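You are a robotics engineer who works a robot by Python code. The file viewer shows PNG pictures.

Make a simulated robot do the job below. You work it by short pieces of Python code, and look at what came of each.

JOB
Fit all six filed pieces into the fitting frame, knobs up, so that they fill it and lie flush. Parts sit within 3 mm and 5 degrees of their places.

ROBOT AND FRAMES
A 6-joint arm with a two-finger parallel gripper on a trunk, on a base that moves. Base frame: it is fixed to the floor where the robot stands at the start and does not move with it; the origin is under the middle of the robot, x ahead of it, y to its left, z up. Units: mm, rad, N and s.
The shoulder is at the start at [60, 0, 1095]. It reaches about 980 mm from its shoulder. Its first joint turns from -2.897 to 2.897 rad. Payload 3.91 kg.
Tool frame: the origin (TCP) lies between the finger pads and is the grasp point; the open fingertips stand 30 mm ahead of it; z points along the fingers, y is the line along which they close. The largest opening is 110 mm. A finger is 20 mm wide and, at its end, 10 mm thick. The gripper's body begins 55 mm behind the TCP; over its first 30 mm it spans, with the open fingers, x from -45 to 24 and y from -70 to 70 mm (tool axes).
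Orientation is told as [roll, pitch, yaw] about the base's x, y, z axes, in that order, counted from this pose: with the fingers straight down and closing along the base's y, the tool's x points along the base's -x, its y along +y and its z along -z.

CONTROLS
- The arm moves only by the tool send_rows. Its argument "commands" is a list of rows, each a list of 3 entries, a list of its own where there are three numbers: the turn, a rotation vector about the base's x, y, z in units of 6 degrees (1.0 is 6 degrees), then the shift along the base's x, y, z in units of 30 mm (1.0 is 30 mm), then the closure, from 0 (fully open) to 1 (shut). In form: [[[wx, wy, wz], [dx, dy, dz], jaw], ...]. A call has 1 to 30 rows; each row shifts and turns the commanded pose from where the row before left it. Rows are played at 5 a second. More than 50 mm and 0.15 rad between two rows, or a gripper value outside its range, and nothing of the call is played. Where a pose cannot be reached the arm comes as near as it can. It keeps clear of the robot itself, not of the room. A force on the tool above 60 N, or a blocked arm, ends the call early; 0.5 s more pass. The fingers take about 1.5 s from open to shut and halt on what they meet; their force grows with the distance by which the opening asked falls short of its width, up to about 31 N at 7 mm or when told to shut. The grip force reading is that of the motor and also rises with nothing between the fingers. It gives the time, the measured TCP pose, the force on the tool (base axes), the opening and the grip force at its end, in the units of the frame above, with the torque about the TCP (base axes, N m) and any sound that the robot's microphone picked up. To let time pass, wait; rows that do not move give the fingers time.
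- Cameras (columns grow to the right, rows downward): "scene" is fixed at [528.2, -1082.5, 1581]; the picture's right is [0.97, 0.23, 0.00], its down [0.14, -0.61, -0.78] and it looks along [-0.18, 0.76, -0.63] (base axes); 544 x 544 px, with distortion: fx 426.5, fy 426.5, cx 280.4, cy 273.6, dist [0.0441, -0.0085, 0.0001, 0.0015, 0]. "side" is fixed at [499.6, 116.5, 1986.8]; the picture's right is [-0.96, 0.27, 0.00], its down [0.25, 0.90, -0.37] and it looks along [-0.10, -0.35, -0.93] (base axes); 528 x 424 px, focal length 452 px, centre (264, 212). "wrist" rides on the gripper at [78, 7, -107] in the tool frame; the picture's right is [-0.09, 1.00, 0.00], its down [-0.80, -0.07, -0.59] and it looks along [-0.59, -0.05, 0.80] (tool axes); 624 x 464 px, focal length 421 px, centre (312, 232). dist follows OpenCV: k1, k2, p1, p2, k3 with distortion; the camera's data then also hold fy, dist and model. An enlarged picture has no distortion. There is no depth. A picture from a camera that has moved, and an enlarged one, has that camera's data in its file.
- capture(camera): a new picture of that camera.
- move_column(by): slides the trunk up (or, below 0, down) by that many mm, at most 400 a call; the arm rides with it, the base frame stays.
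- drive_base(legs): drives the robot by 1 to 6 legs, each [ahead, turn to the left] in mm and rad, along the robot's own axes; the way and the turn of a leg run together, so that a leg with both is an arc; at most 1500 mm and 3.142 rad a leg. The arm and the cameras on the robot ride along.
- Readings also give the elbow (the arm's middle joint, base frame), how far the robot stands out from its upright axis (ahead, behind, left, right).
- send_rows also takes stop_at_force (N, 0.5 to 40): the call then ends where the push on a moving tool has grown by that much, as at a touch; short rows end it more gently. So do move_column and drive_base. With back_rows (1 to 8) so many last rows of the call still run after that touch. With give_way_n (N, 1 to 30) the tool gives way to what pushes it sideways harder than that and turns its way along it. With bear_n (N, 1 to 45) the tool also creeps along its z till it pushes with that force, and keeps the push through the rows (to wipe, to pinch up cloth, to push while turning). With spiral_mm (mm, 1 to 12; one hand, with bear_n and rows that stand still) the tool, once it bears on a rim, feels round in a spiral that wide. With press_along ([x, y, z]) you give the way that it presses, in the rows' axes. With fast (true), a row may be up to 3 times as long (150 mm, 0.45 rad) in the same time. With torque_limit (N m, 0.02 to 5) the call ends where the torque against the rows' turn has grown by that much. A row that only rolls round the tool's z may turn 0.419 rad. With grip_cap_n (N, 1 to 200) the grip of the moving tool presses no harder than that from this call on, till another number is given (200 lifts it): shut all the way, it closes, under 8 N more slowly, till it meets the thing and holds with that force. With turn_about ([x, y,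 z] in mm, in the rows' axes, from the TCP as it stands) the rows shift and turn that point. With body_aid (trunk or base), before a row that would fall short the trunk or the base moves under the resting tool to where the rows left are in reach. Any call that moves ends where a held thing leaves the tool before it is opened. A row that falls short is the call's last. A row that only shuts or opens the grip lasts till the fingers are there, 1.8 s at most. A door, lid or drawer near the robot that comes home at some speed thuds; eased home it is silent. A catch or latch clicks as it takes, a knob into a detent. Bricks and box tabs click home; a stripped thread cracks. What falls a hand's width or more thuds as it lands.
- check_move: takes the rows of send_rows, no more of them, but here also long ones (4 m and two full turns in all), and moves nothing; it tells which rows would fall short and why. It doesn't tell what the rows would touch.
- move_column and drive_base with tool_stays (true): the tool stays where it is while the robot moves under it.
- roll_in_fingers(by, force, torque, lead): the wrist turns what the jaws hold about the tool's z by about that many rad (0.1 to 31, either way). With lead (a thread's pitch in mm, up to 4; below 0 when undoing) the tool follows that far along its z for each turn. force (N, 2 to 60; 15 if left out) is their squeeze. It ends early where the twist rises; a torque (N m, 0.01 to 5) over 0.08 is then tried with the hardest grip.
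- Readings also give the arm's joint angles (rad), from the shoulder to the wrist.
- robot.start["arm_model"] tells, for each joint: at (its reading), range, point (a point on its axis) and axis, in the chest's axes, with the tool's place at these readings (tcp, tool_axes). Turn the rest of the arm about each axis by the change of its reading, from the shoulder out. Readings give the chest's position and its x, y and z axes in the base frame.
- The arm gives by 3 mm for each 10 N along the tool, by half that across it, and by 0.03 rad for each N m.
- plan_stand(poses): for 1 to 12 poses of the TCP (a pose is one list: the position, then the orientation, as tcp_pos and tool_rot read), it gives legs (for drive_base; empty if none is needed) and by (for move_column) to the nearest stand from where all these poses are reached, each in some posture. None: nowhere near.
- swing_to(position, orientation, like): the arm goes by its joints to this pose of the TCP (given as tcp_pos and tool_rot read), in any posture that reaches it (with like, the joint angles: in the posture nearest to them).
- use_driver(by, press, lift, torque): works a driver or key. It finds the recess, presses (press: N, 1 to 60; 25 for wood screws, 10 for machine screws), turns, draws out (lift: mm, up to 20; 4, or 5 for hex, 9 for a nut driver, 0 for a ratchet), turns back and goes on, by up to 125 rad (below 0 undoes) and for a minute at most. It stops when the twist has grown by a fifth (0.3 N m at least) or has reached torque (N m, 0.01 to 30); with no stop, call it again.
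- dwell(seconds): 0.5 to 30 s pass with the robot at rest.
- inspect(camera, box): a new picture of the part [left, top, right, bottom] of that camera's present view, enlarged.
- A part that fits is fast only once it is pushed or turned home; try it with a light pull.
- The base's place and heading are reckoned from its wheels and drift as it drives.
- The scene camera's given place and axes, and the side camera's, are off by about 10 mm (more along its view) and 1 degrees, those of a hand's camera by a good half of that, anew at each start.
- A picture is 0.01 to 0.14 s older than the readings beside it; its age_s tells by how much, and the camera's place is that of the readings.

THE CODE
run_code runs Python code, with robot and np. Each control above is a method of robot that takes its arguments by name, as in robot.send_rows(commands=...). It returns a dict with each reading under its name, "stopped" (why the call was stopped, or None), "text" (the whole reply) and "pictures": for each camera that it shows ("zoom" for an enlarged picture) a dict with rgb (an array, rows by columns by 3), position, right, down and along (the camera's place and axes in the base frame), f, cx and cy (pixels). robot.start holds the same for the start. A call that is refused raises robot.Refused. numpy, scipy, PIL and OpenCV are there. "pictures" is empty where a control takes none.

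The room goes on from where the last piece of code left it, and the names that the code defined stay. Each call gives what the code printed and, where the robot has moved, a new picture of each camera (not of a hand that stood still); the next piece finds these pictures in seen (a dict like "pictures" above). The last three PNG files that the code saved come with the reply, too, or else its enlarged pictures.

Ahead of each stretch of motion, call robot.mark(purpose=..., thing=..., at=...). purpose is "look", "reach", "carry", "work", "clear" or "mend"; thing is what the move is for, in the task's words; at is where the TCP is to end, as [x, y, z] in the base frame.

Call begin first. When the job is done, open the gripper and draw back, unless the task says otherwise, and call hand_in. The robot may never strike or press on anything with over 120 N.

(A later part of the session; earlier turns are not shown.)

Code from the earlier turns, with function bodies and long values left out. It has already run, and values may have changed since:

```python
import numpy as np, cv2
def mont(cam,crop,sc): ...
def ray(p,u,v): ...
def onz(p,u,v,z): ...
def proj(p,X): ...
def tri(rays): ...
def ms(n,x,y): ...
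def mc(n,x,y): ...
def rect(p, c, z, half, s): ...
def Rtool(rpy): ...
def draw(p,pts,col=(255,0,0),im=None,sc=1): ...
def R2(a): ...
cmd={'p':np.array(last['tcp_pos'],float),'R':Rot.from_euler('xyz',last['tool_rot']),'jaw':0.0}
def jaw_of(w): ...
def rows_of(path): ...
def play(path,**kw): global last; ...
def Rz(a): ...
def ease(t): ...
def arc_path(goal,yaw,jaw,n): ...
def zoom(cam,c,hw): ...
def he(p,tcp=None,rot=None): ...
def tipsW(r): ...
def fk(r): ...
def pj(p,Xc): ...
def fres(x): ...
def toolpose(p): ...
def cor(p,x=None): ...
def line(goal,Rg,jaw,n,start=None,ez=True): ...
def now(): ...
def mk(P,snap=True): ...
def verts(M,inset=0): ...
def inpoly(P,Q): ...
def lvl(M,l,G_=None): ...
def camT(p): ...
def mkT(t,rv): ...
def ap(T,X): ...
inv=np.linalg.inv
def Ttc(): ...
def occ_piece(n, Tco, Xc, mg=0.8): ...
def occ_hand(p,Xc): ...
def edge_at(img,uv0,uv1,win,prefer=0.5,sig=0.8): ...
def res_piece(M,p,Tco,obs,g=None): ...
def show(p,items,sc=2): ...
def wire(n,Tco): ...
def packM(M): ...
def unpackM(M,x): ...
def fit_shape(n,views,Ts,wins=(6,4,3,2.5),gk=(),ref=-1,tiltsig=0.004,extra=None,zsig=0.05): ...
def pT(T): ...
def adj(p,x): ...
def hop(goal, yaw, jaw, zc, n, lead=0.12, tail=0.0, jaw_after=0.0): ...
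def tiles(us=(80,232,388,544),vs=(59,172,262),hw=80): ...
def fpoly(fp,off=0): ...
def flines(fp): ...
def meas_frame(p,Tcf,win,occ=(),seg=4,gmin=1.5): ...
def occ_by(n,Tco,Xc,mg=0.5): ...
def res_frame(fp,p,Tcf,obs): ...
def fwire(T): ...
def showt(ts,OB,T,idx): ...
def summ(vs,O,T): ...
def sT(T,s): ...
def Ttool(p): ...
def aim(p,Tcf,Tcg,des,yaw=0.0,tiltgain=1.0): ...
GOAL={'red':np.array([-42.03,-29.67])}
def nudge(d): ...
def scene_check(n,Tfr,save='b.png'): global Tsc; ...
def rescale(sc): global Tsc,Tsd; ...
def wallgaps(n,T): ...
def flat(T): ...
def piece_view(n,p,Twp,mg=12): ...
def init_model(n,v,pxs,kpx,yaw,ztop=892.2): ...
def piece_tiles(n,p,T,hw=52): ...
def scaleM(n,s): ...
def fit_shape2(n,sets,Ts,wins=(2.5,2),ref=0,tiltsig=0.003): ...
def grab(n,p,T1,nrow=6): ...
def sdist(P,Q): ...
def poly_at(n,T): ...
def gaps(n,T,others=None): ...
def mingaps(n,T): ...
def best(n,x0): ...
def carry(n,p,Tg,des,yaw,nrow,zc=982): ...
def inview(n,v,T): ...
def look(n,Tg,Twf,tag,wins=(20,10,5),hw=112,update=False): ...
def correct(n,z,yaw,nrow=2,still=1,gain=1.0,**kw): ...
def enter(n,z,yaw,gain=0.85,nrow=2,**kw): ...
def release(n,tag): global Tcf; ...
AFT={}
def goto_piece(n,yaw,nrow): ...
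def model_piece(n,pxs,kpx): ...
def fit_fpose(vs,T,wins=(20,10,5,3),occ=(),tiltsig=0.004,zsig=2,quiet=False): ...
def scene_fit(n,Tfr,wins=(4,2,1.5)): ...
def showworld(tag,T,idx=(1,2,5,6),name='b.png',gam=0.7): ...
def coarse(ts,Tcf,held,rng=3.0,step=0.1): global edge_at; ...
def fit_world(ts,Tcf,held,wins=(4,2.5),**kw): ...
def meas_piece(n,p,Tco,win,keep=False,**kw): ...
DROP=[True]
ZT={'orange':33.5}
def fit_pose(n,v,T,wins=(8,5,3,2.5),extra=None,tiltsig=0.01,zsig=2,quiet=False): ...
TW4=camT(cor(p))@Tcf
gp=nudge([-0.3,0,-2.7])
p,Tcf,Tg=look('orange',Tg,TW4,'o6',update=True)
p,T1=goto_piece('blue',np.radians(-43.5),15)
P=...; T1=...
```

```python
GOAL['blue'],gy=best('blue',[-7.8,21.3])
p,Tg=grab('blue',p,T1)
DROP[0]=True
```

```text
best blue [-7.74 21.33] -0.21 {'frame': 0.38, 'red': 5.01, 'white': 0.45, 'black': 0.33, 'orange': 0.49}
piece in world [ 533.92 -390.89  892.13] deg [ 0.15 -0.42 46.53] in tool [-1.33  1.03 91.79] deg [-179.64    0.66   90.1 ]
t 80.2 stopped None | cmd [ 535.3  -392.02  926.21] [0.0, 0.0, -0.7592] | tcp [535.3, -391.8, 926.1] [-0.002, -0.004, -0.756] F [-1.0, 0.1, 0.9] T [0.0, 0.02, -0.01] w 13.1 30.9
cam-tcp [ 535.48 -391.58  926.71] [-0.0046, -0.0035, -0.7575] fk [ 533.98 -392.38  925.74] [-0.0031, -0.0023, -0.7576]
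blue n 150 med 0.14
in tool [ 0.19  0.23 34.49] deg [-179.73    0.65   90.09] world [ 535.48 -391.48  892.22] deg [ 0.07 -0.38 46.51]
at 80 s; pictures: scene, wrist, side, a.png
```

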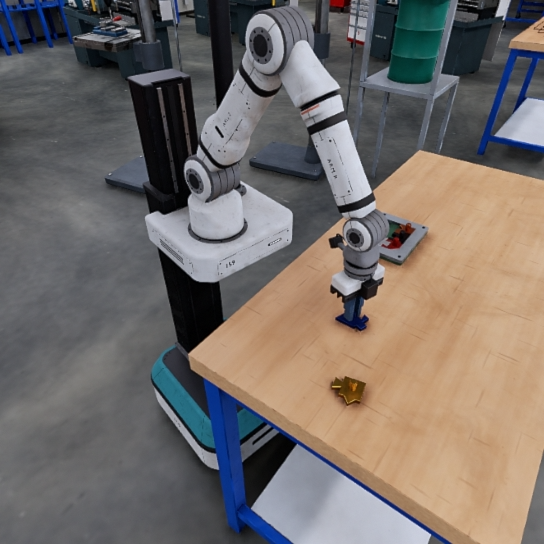

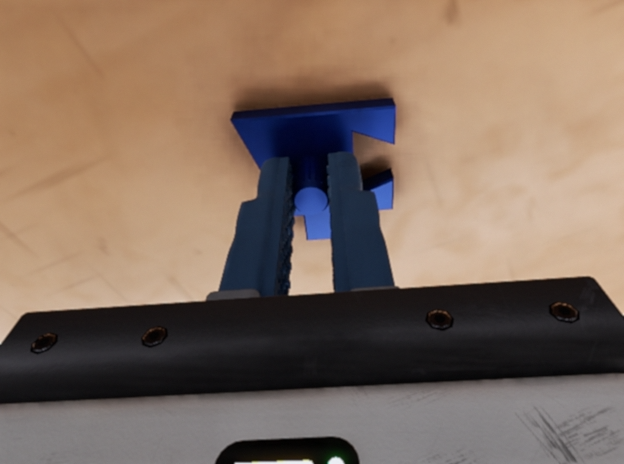

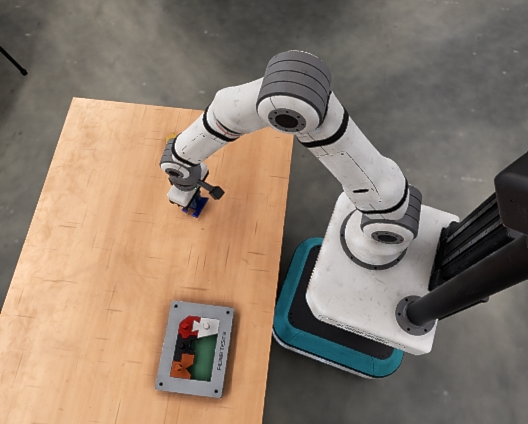

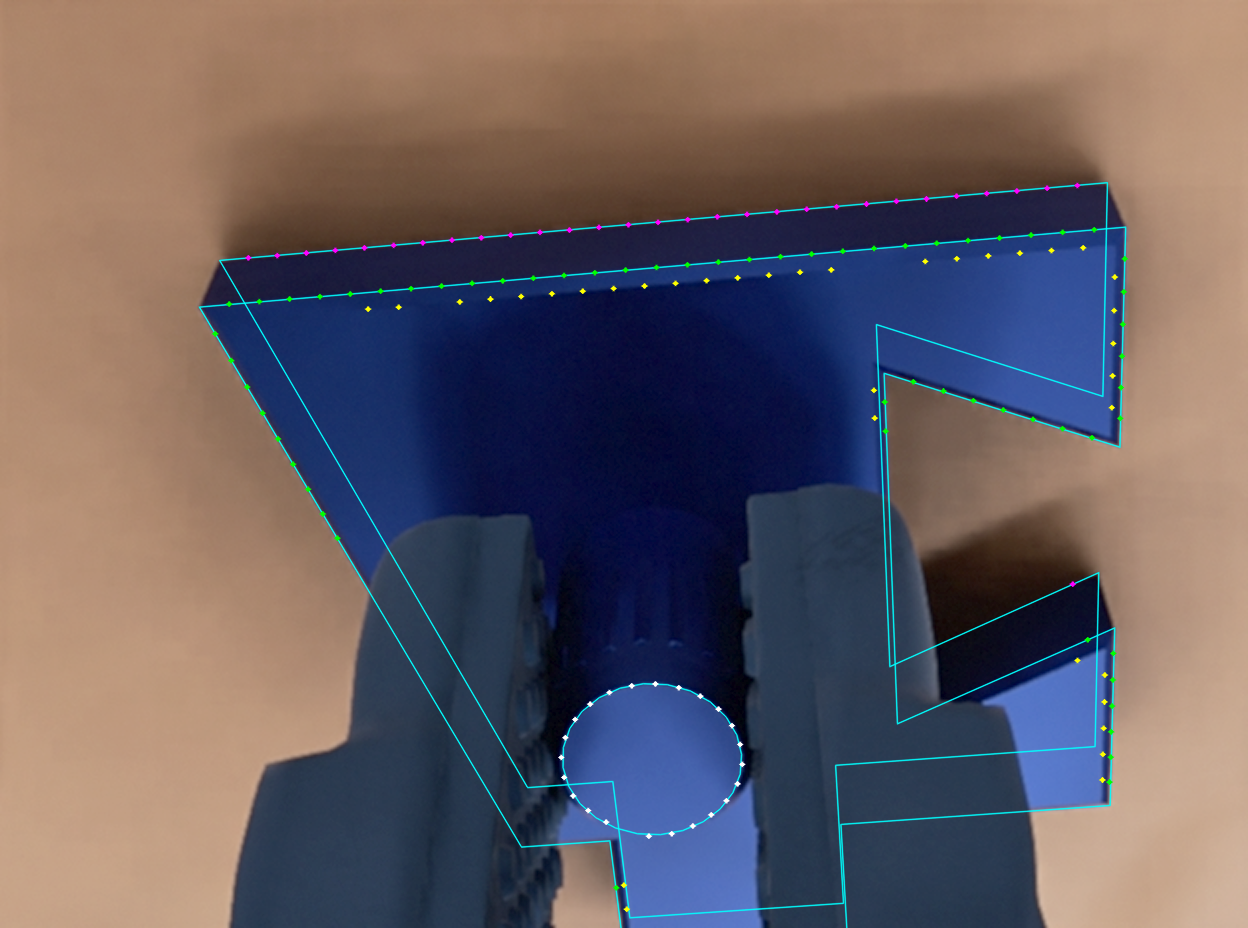

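```python
DROP[0]=False;Tg,_=fit_pose('blue',piece_tiles('blue',p,Tg),Tg,wins=(3,2.5));DROP[0]=True;print(pT(Ttc()@Tg));ZT['blue']=(Ttc()@Tg)[2,3]
r=carry('blue',p,Tg,[*(GOAL['blue']+[0.8,0]),14.5],gy,18)
p,Tcf,Tg=look('blue',Tg,TW4,'b1',wins=(30,20,10,5))
scene_fit('blue',inv(Tcf)@Tg);showworld('b1',Tcf,idx=(5,6,9,10))
```

```text
blue n 285 med 0.11
[ 0.24  0.22 34.39] deg [-179.63    0.65   90.1 ]
every row is in reach [-43.5  -24.11]
t 84.1 stopped None | cmd [597.18 -36.05 948.99] [0.0019, 0.0031, -0.4208] | tcp [596.0, -36.4, 949.1] [0.004, 0.003, -0.423] F [0.3, -0.8, -2.6] T [0.0, 0.0, 0.06] w 13.1 31.3
cam-tcp [596.61 -35.2  949.95] [0.0021, 0.0033, -0.4232] fk [596.11 -36.21 948.73] [0.004, 0.004, -0.4237]
coarse 0.0 -0.1
world fit 364 0.18 {'red': (20, [-42.35, -29.92], -0.14), 'white': (58, [-47.95, 18.25], 0.05), 'black': (18, [0.97, -29.75], -0.41), 'orange': (98, [46.82, -28.86], -0.07)}
in tool [ 0.23  0.22 34.39] deg [-179.59    0.66   90.12]
frame in world [619.23 -36.13 901.04] deg [ 0.32 -0.12 66.09]
IN FRAME [-7.99 21.48 14.41] deg [ 0.28 -0.66 -0.46] bottom [-7.88 21.52  5.21] {'frame': 0.07, 'red': 4.84, 'white': 0.35, 'black': -0.04, 'orange': 0.54}
mean F None q [-0.906, 0.49, 0.0, 2.018, 0.009, 0.634, 0.672]
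scene fit 48 0.25 [-7.55 21.63 14.41] diff [0.44 0.16]
at 84 s; pictures: scene, wrist, side, a.png, b.png
```

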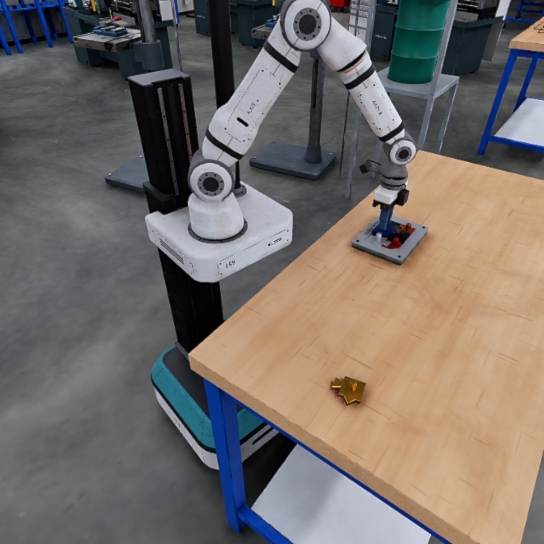

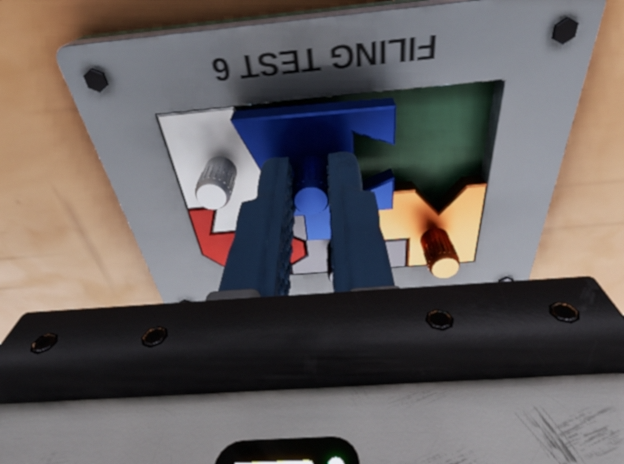

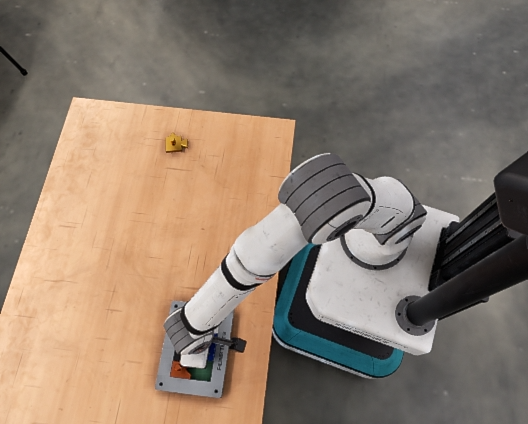

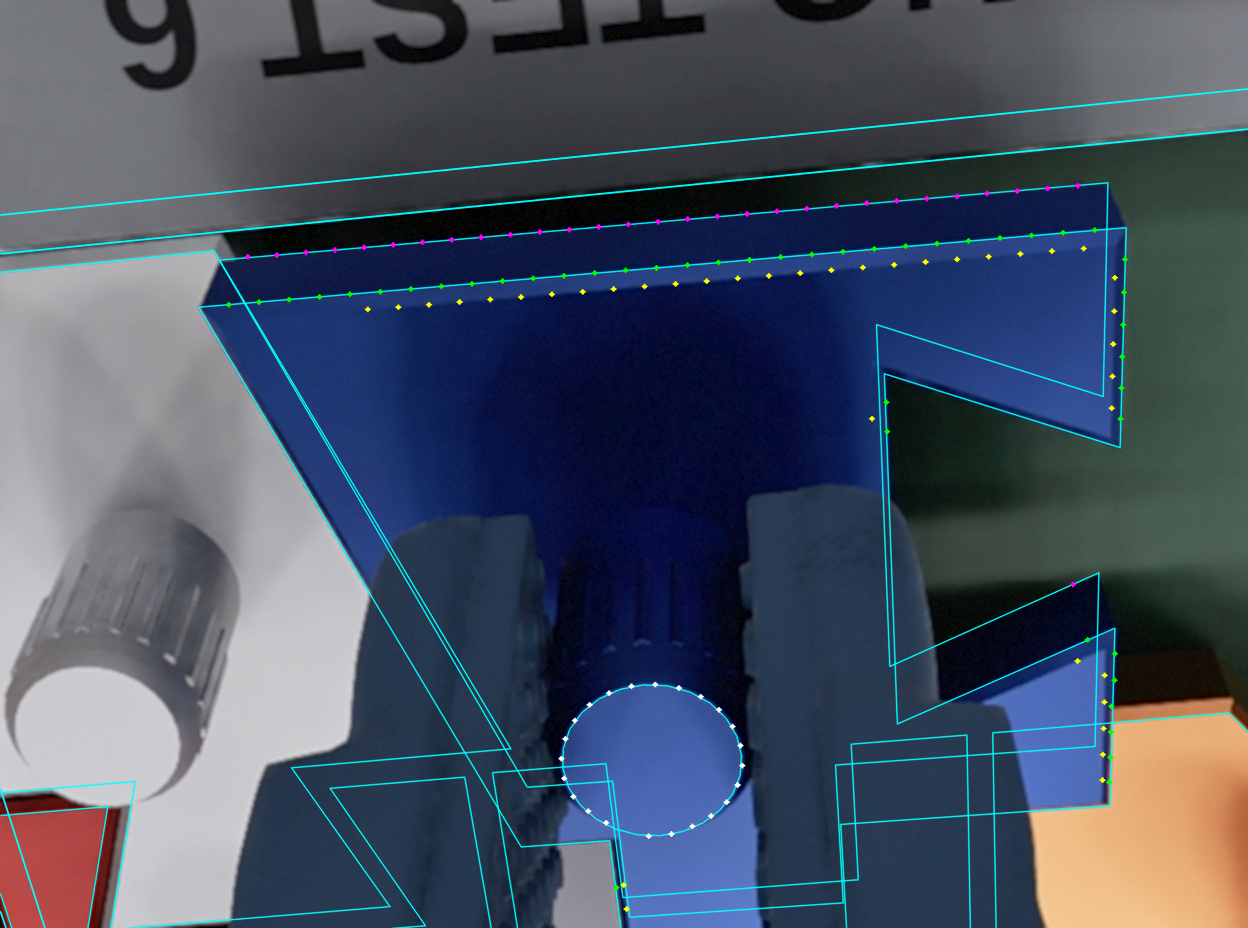

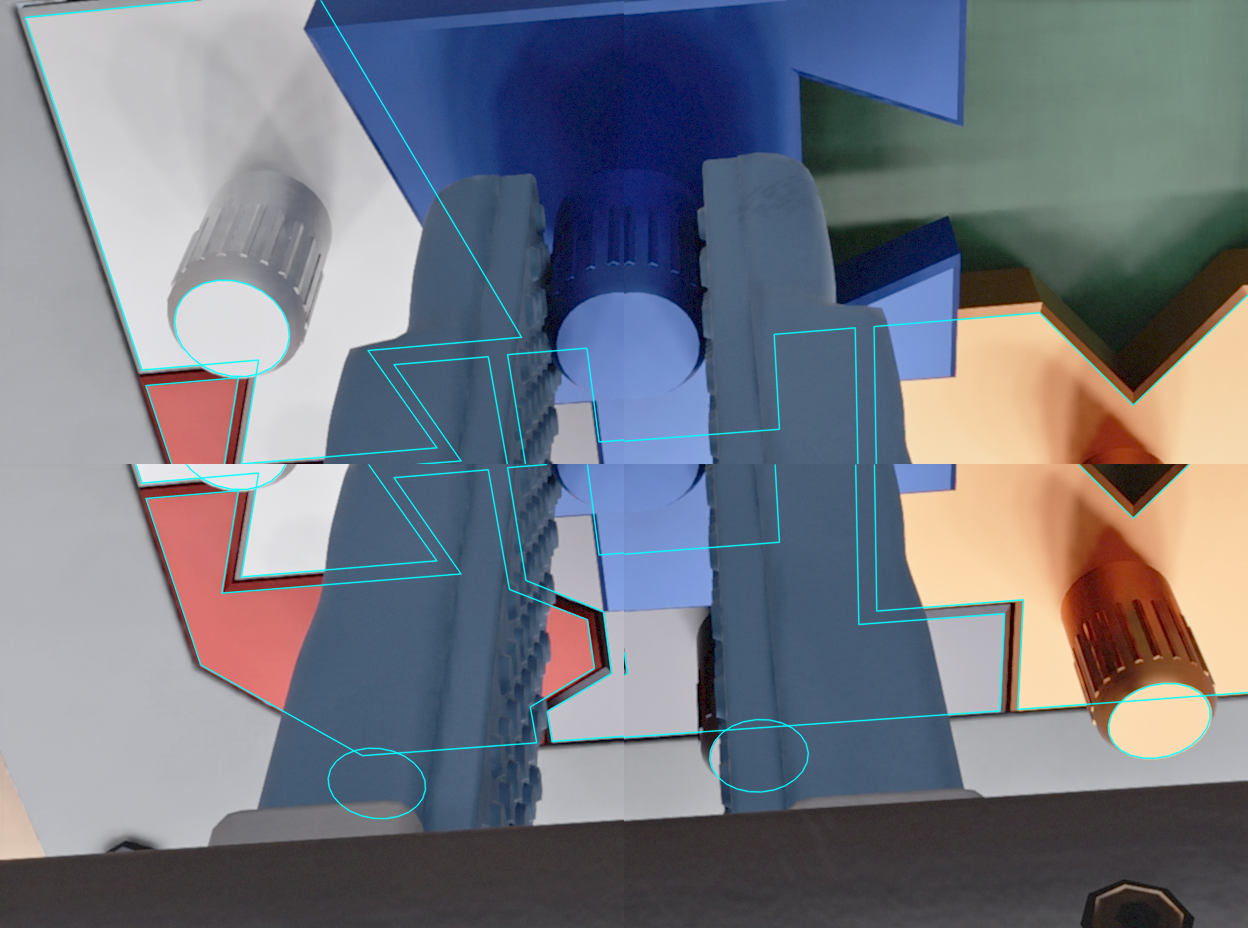

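```python
TW5=camT(cor(p))@Tcf
GOAL['blue']=np.array([-7.7,21.3])
gp,gR=aim(p,Tcf,Tg,[*GOAL['blue'],10.6],np.radians(-0.2),tiltgain=0.6)
r=play(line(gp,gR,1.0,2,ez=False)+[(gp,gR,1.0)]*2)
p,Tcf,Tg=look('blue',Tg,TW5,'b2');scene_fit('blue',inv(Tcf)@Tg)
```

```text
t 85.0 stopped None | cmd [597.45 -35.59 945.18] [-0.005, 0.0001, -0.4162] | tcp [596.4, -36.7, 945.9] [-0.003, -0.002, -0.417] F [0.4, 0.4, -2.5] T [-0.02, 0.01, 0.0] w 13.1 30.9
cam-tcp [597.87 -37.   945.55] [-0.007, -0.0025, -0.4155] fk [596.33 -36.61 944.49] [-0.0047, -0.0003, -0.4148]
coarse -0.1 -0.2
world fit 362 0.22 {'red': (17, [-42.34, -29.93], -0.16), 'white': (57, [-47.95, 18.24], 0.05), 'black': (21, [0.95, -29.83], -0.6), 'orange': (102, [46.81, -28.87], -0.06)}
in tool [ 0.23  0.22 34.38] deg [-179.59    0.66   90.11]
frame in world [620.01 -38.44 900.42] deg [ 0.25 -0.03 66.02]
IN FRAME [-7.7  21.   10.66] deg [ 0.01 -0.23  0.07] bottom [-7.67 21.01  1.46] {'frame': 0.77, 'red': 5.0, 'white': 0.53, 'black': 0.02, 'orange': 0.31}
mean F [-0.39, 0.54, -2.34] q [-0.909, 0.499, 0.0, 2.018, -0.007, 0.627, 0.679]
scene fit 48 0.13 [-7.13 21.31 10.66] diff [0.57 0.3 ]
at 85 s; pictures: scene, wrist, side, a.png
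```

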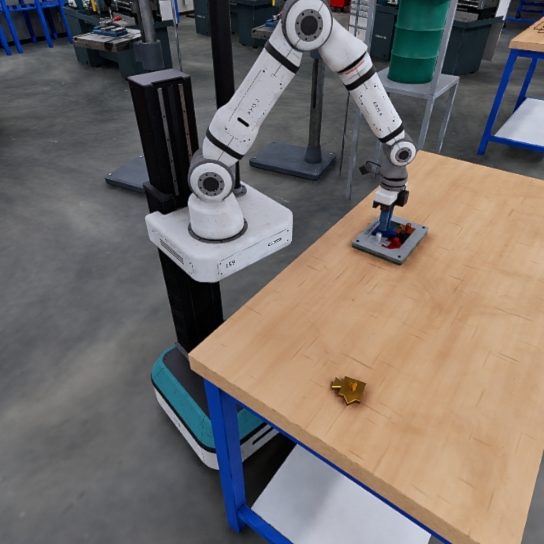

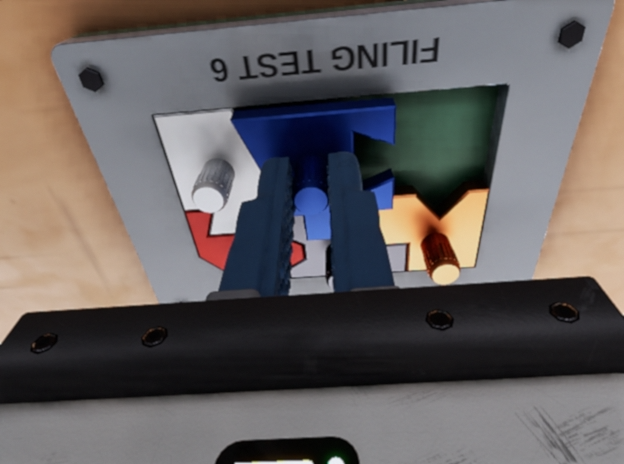

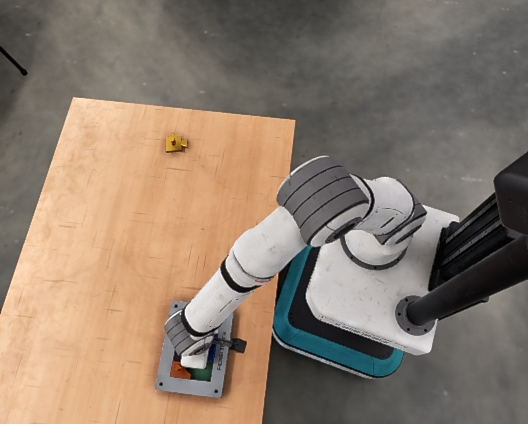

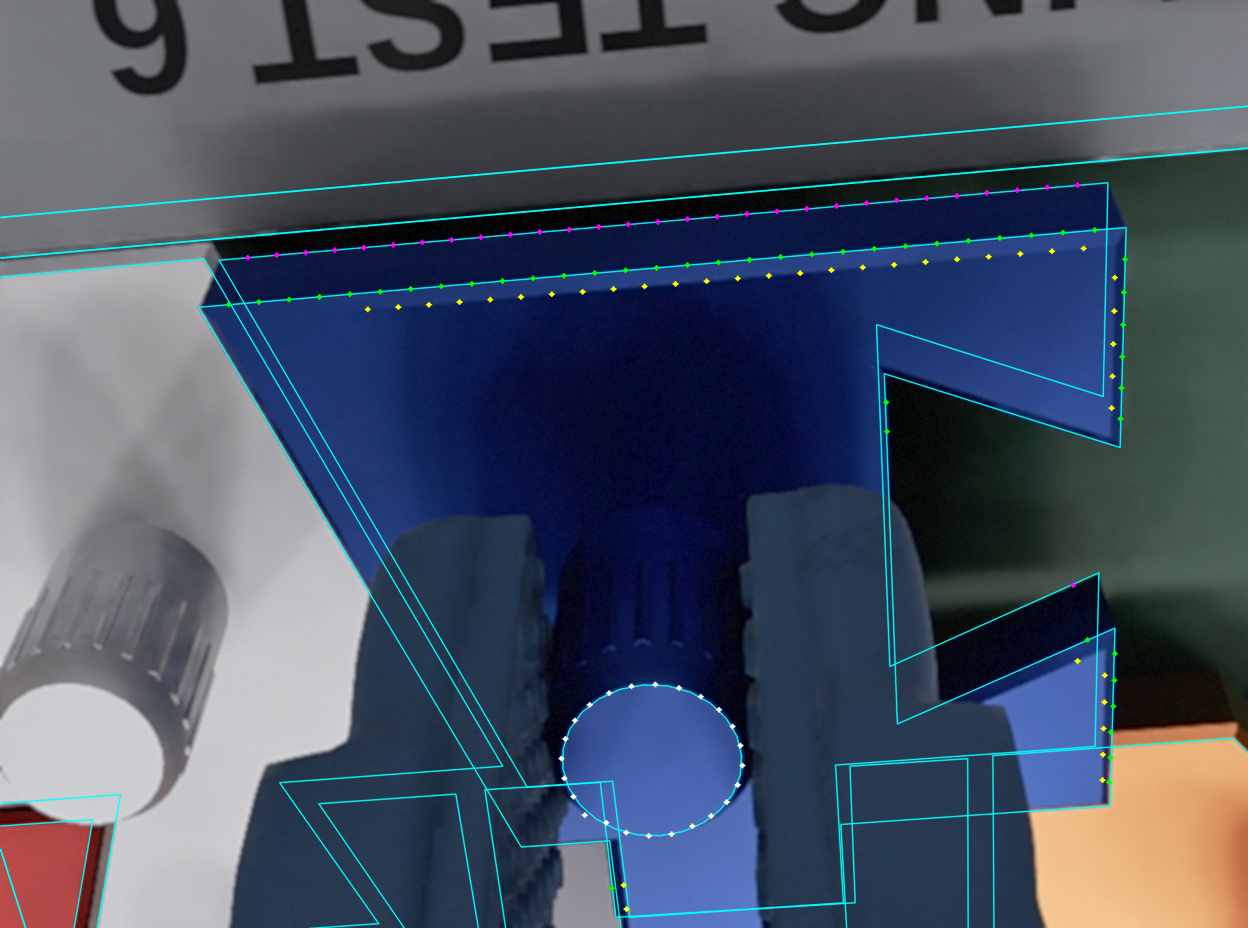

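```python
GOAL['blue']=np.array([-7.8,21.15])
r=enter('blue',7.3,np.radians(-0.05),gain=1.0,stop_at_force=10)
p,Tcf,Tg=look('blue',Tg,TW5,'b3')
```

```text
delta [-0.13  0.14 -3.36] -0.12
t 86.0 stopped None | cmd [597.26 -35.66 941.82] [-0.005, 0.0001, -0.4183] | tcp [596.8, -35.2, 941.6] [-0.003, -0.002, -0.417] F [0.4, -0.8, -2.0] T [-0.02, 0.0, 0.04] w 13.1 30.9
cam-tcp [596.85 -36.21 942.31] [-0.0067, 0.0006, -0.4165] fk [596.77 -36.6  941.11] [-0.0047, -0.0002, -0.4148]
coarse 0.0 -0.2
world fit 366 0.21 {'red': (17, [-42.36, -29.94], -0.14), 'white': (59, [-47.97, 18.24], 0.08), 'black': (21, [0.92, -29.81], -0.37), 'orange': (104, [46.81, -28.88], -0.05)}
in tool [ 0.22  0.22 34.35] deg [-179.7     0.63   90.12]
frame in world [618.77 -37.49 900.69] deg [ 0.45 -0.04 65.96]
IN FRAME [-7.77 20.84  7.11] deg [-0.12 -0.2   0.05] bottom [-7.74 20.82 -2.09] {'frame': 0.96, 'red': 4.88, 'white': 0.4, 'black': -0.1, 'orange': 0.14}
mean F None q [-0.909, 0.506, 0.0, 2.018, -0.007, 0.62, 0.679]
at 86 s; pictures: scene, wrist, side, a.png
```

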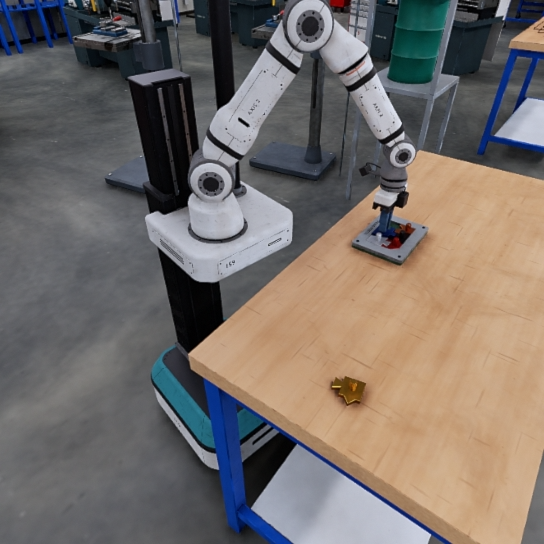

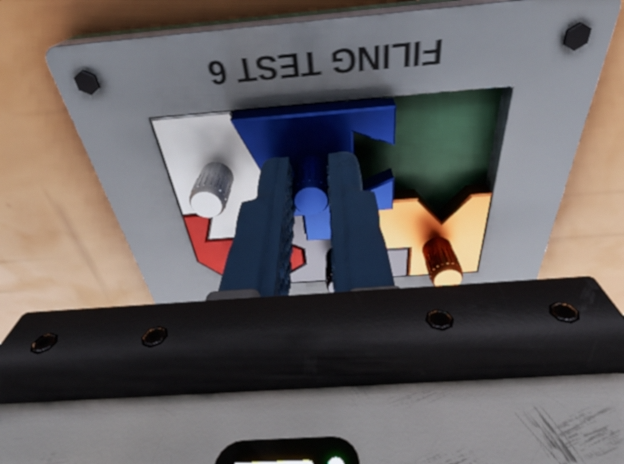

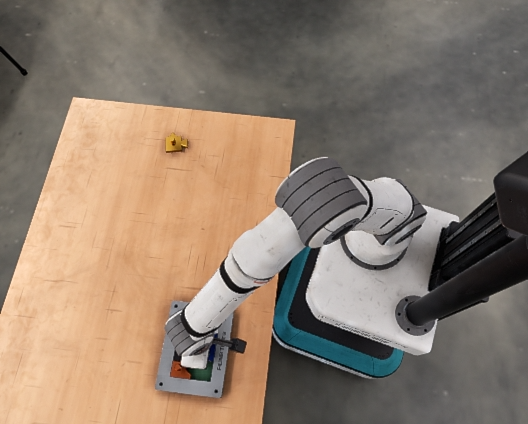

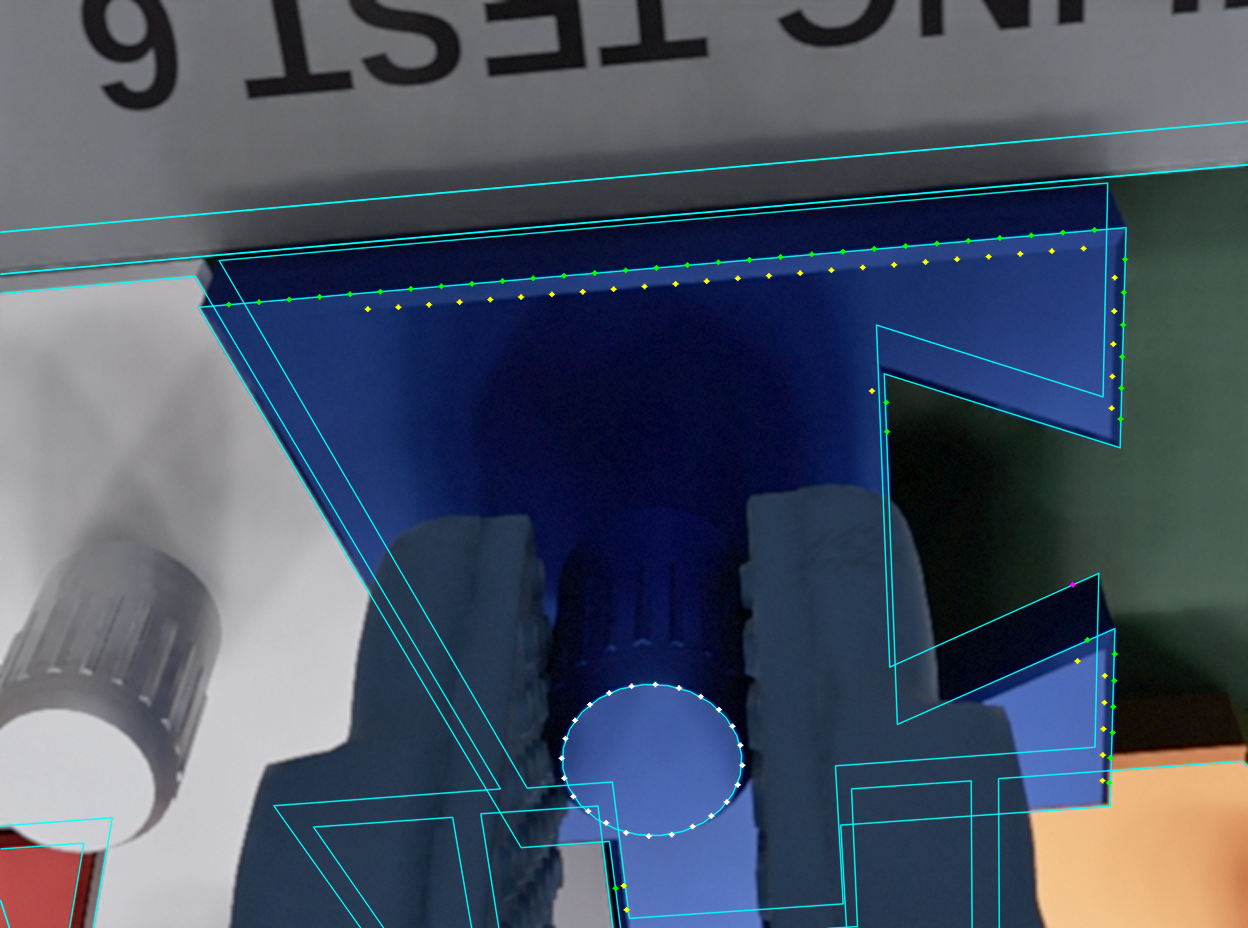

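```python
GOAL['blue']=np.array([-8.05,21.3])
r=correct('blue',1.4,np.radians(-0.05),nrow=3,still=2,stop_at_force=10)
p,Tcf,Tg=look('blue',Tg,TW5,'b4')
```

```text
delta [-0.31  0.48 -5.71] -0.1
t 87.1 stopped None | cmd [596.7  -35.74 936.11] [-0.005, 0.0001, -0.4201] | tcp [596.6, -35.7, 935.7] [-0.004, 0.0, -0.423] F [0.3, -0.3, -2.6] T [0.01, 0.01, 0.01] w 13.1 31.1
cam-tcp [596.1  -35.06 935.64] [-0.0052, 0.0, -0.4235] fk [596.1  -36.71 935.33] [-0.0052, 0.0004, -0.4247]
coarse 0.0 -0.1
world fit 356 0.19 {'red': (11, [-42.34, -29.92], -0.14), 'white': (70, [-47.95, 18.23], 0.02), 'black': (20, [0.85, -29.69], -0.2), 'orange': (113, [46.8, -28.86], -0.07)}
in tool [ 0.24  0.22 34.31] deg [-179.72    0.61   90.11]
frame in world [618.42 -36.1  899.7 ] deg [ 0.35 -0.17 66.09]
IN FRAME [-8.05 21.09  1.53] deg [-0.07 -0.15 -0.47] bottom [-8.02 21.07 -7.67] {'frame': 0.51, 'red': 4.54, 'white': 0.09, 'black': -0.01, 'orange': 0.08}
mean F [-0.11, 0.46, -2.35] q [-0.909, 0.517, 0.0, 2.021, -0.007, 0.607, 0.689]
at 87 s; pictures: scene, wrist, side, a.png
```

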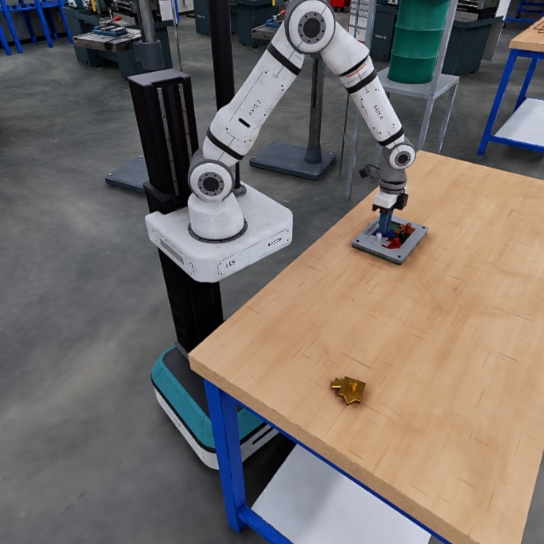

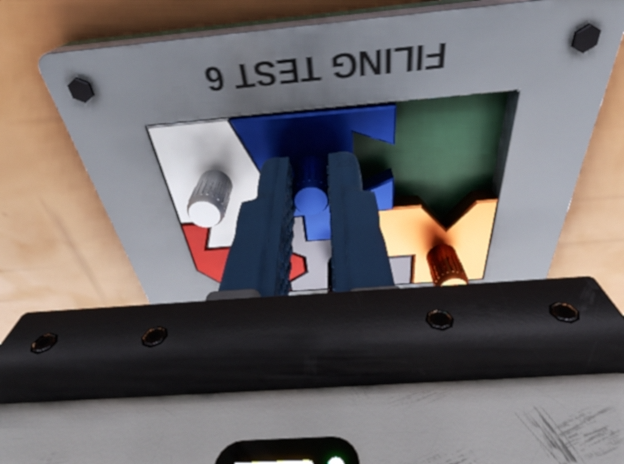

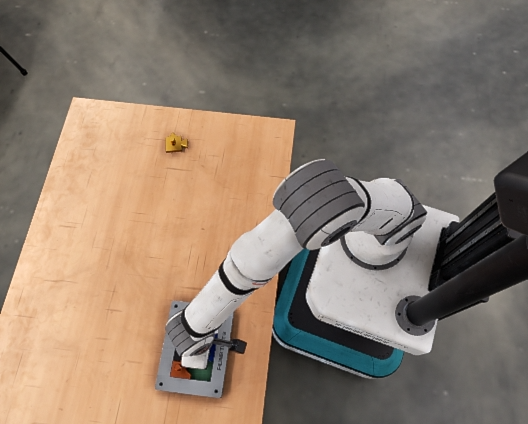

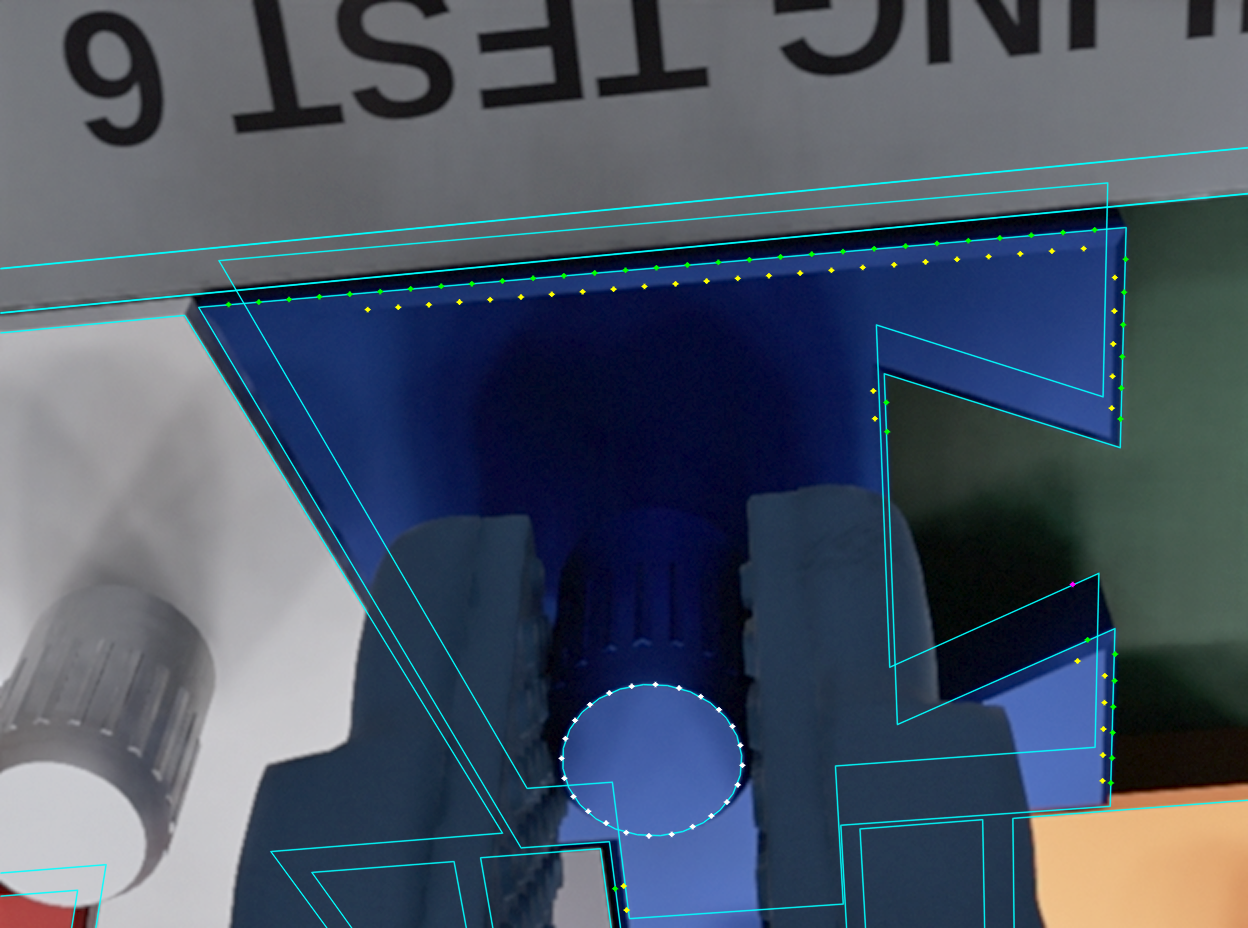

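```python
gR=Rz(np.radians(0.3))*cmd['R'];g1=nudge([0,0.3,-0.5]);gp=nudge([0,0.3,-2.0])
r=play([(g1,gR,1.0),(gp,gR,1.0),(gp,gR,1.0),(gp,gR,1.0)],stop_at_force=10)
p,Tcf,Tg=look('blue',Tg,TW5,'b5')
```

```text
t 88.1 stopped None | cmd [596.42 -35.61 934.11] [-0.005, 0.0001, -0.4149] | tcp [596.2, -35.6, 933.9] [-0.003, 0.0, -0.415] F [0.1, 0.4, -1.6] T [0.02, -0.03, -0.01] w 13.1 31.1
cam-tcp [596.75 -35.31 934.57] [-0.0064, -0.0028, -0.4148] fk [595.99 -36.73 934.38] [-0.0039, -0.0011, -0.4147]
coarse 0.0 -0.3
world fit 386 0.23 {'red': (12, [-42.35, -30.0], -0.21), 'white': (80, [-47.97, 18.2], 0.09), 'black': (31, [0.79, -29.79], -0.16), 'orange': (110, [46.81, -28.86], -0.04)}
in tool [ 0.2   0.22 34.32] deg [-179.8     0.64   90.07]
frame in world [619.72 -36.31 900.23] deg [ 0.22 -0.07 66.05]
IN FRAME [-8.41 21.5  -0.06] deg [-0.18 -0.21  0.13] bottom [-8.37 21.47 -9.26] {'frame': 0.27, 'red': 4.51, 'white': 0.04, 'black': -0.0, 'orange': 0.81}
mean F [-0.57, -0.14, -1.03] q [-0.909, 0.518, 0.0, 2.023, -0.007, 0.602, 0.679]
at 88 s; pictures: scene, wrist, side, a.png
```

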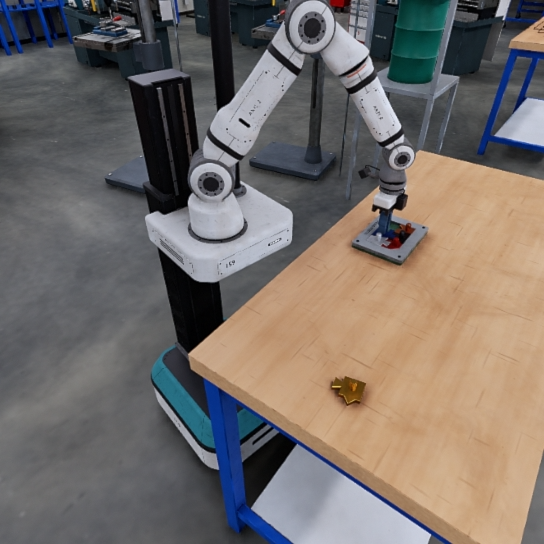

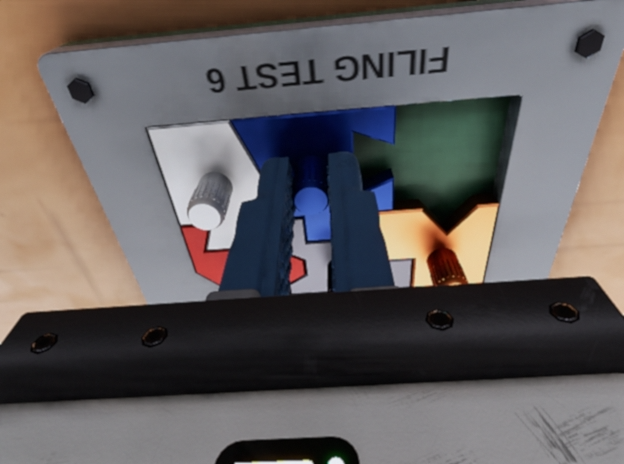

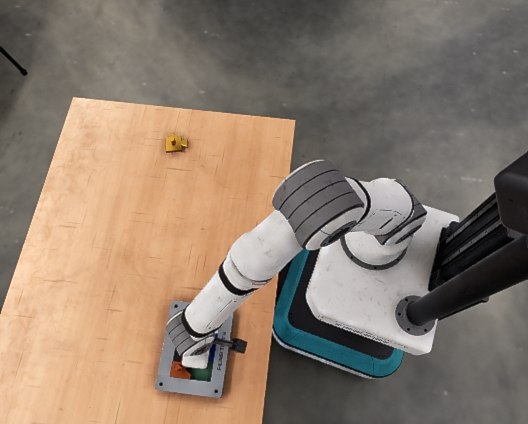

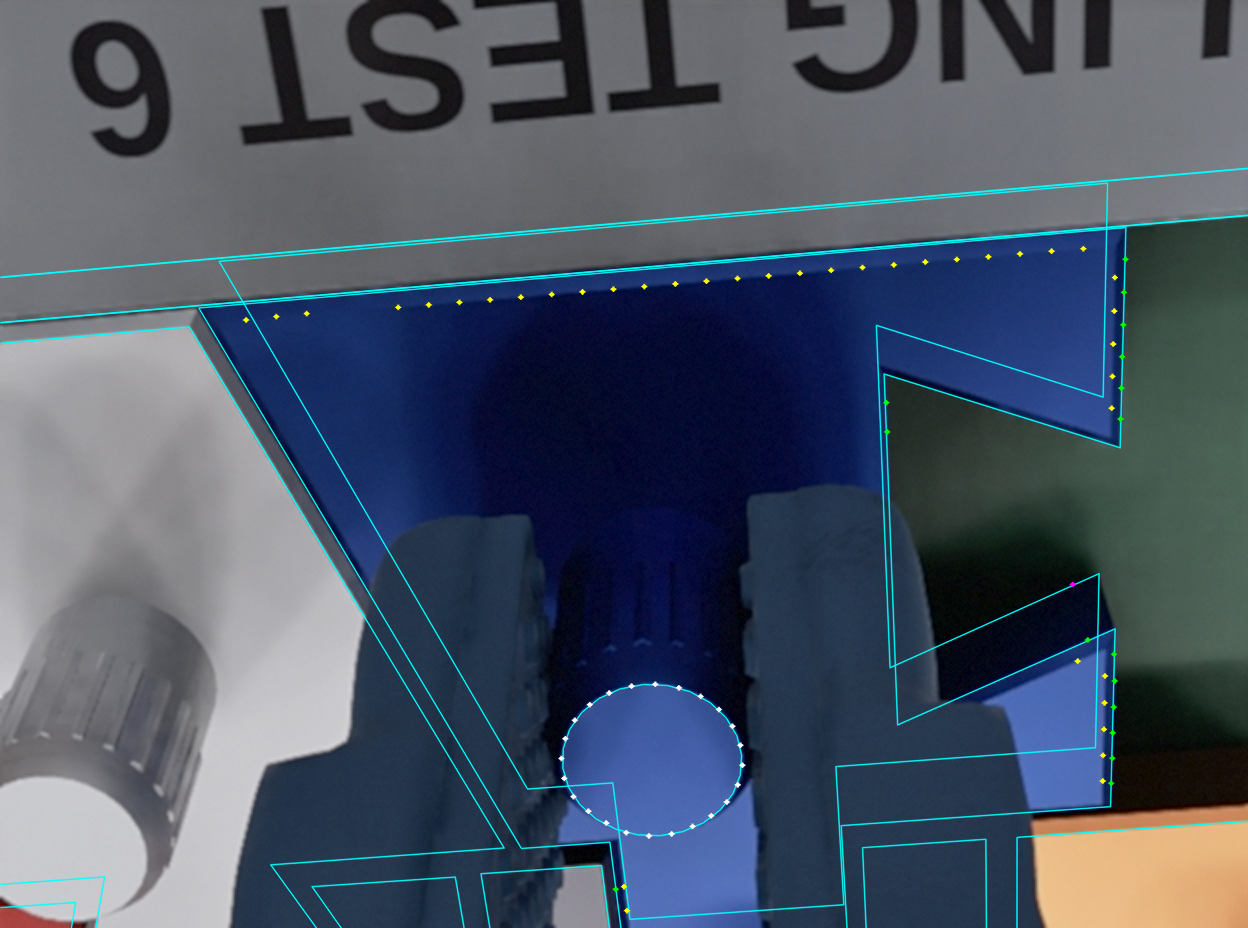

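```python
release('blue','b6')
p,T1=goto_piece('yellow',np.radians(-102),19)
showworld('b6',AFT['b6'])
```

```text
t 89.7 stopped None | cmd [596.42 -35.61 970.11] [-0.005, 0.0001, -0.4149] | tcp [595.9, -35.2, 968.8] [-0.003, -0.002, -0.415] F [1.1, -0.8, 1.1] T [0.0, -0.01, -0.03] w 27.3 0.1
cam-tcp [595.11 -35.82 969.71] [-0.004, -0.0022, -0.4144] fk [594.97 -36.76 969.56] [-0.0025, -0.0016, -0.4166]
coarse 0.0 0.0
world fit 531 0.21 {'red': (26, [-42.27, -29.9], 0.04), 'white': (55, [-47.87, 18.22], 0.1), 'black': (57, [0.83, -29.76], -0.18), 'orange': (67, [46.9, -28.8], 0.03), 'blue': (137, [-8.26, 21.6], -0.01)}
[618.54 -36.41 900.58] deg [ 0.26 -0.24 66.1 ]
every row is in reach
t 93.9 stopped None | cmd [ 548.12 -580.14  985.  ] [0.0, 0.0, -1.7802] | tcp [546.4, -580.8, 983.8] [-0.001, 0.0, -1.779] F [0.3, 0.5, -0.2] T [0.0, 0.02, 0.0] w 44.0 0.1
cam-tcp [ 547.22 -580.75  984.46] [-0.0025, -0.0005, -1.7754] fk [ 546.98 -581.66  984.77] [-0.0013, -0.001, -1.7752]
at 94 s; pictures: scene, wrist, side, a.png, b.png
```

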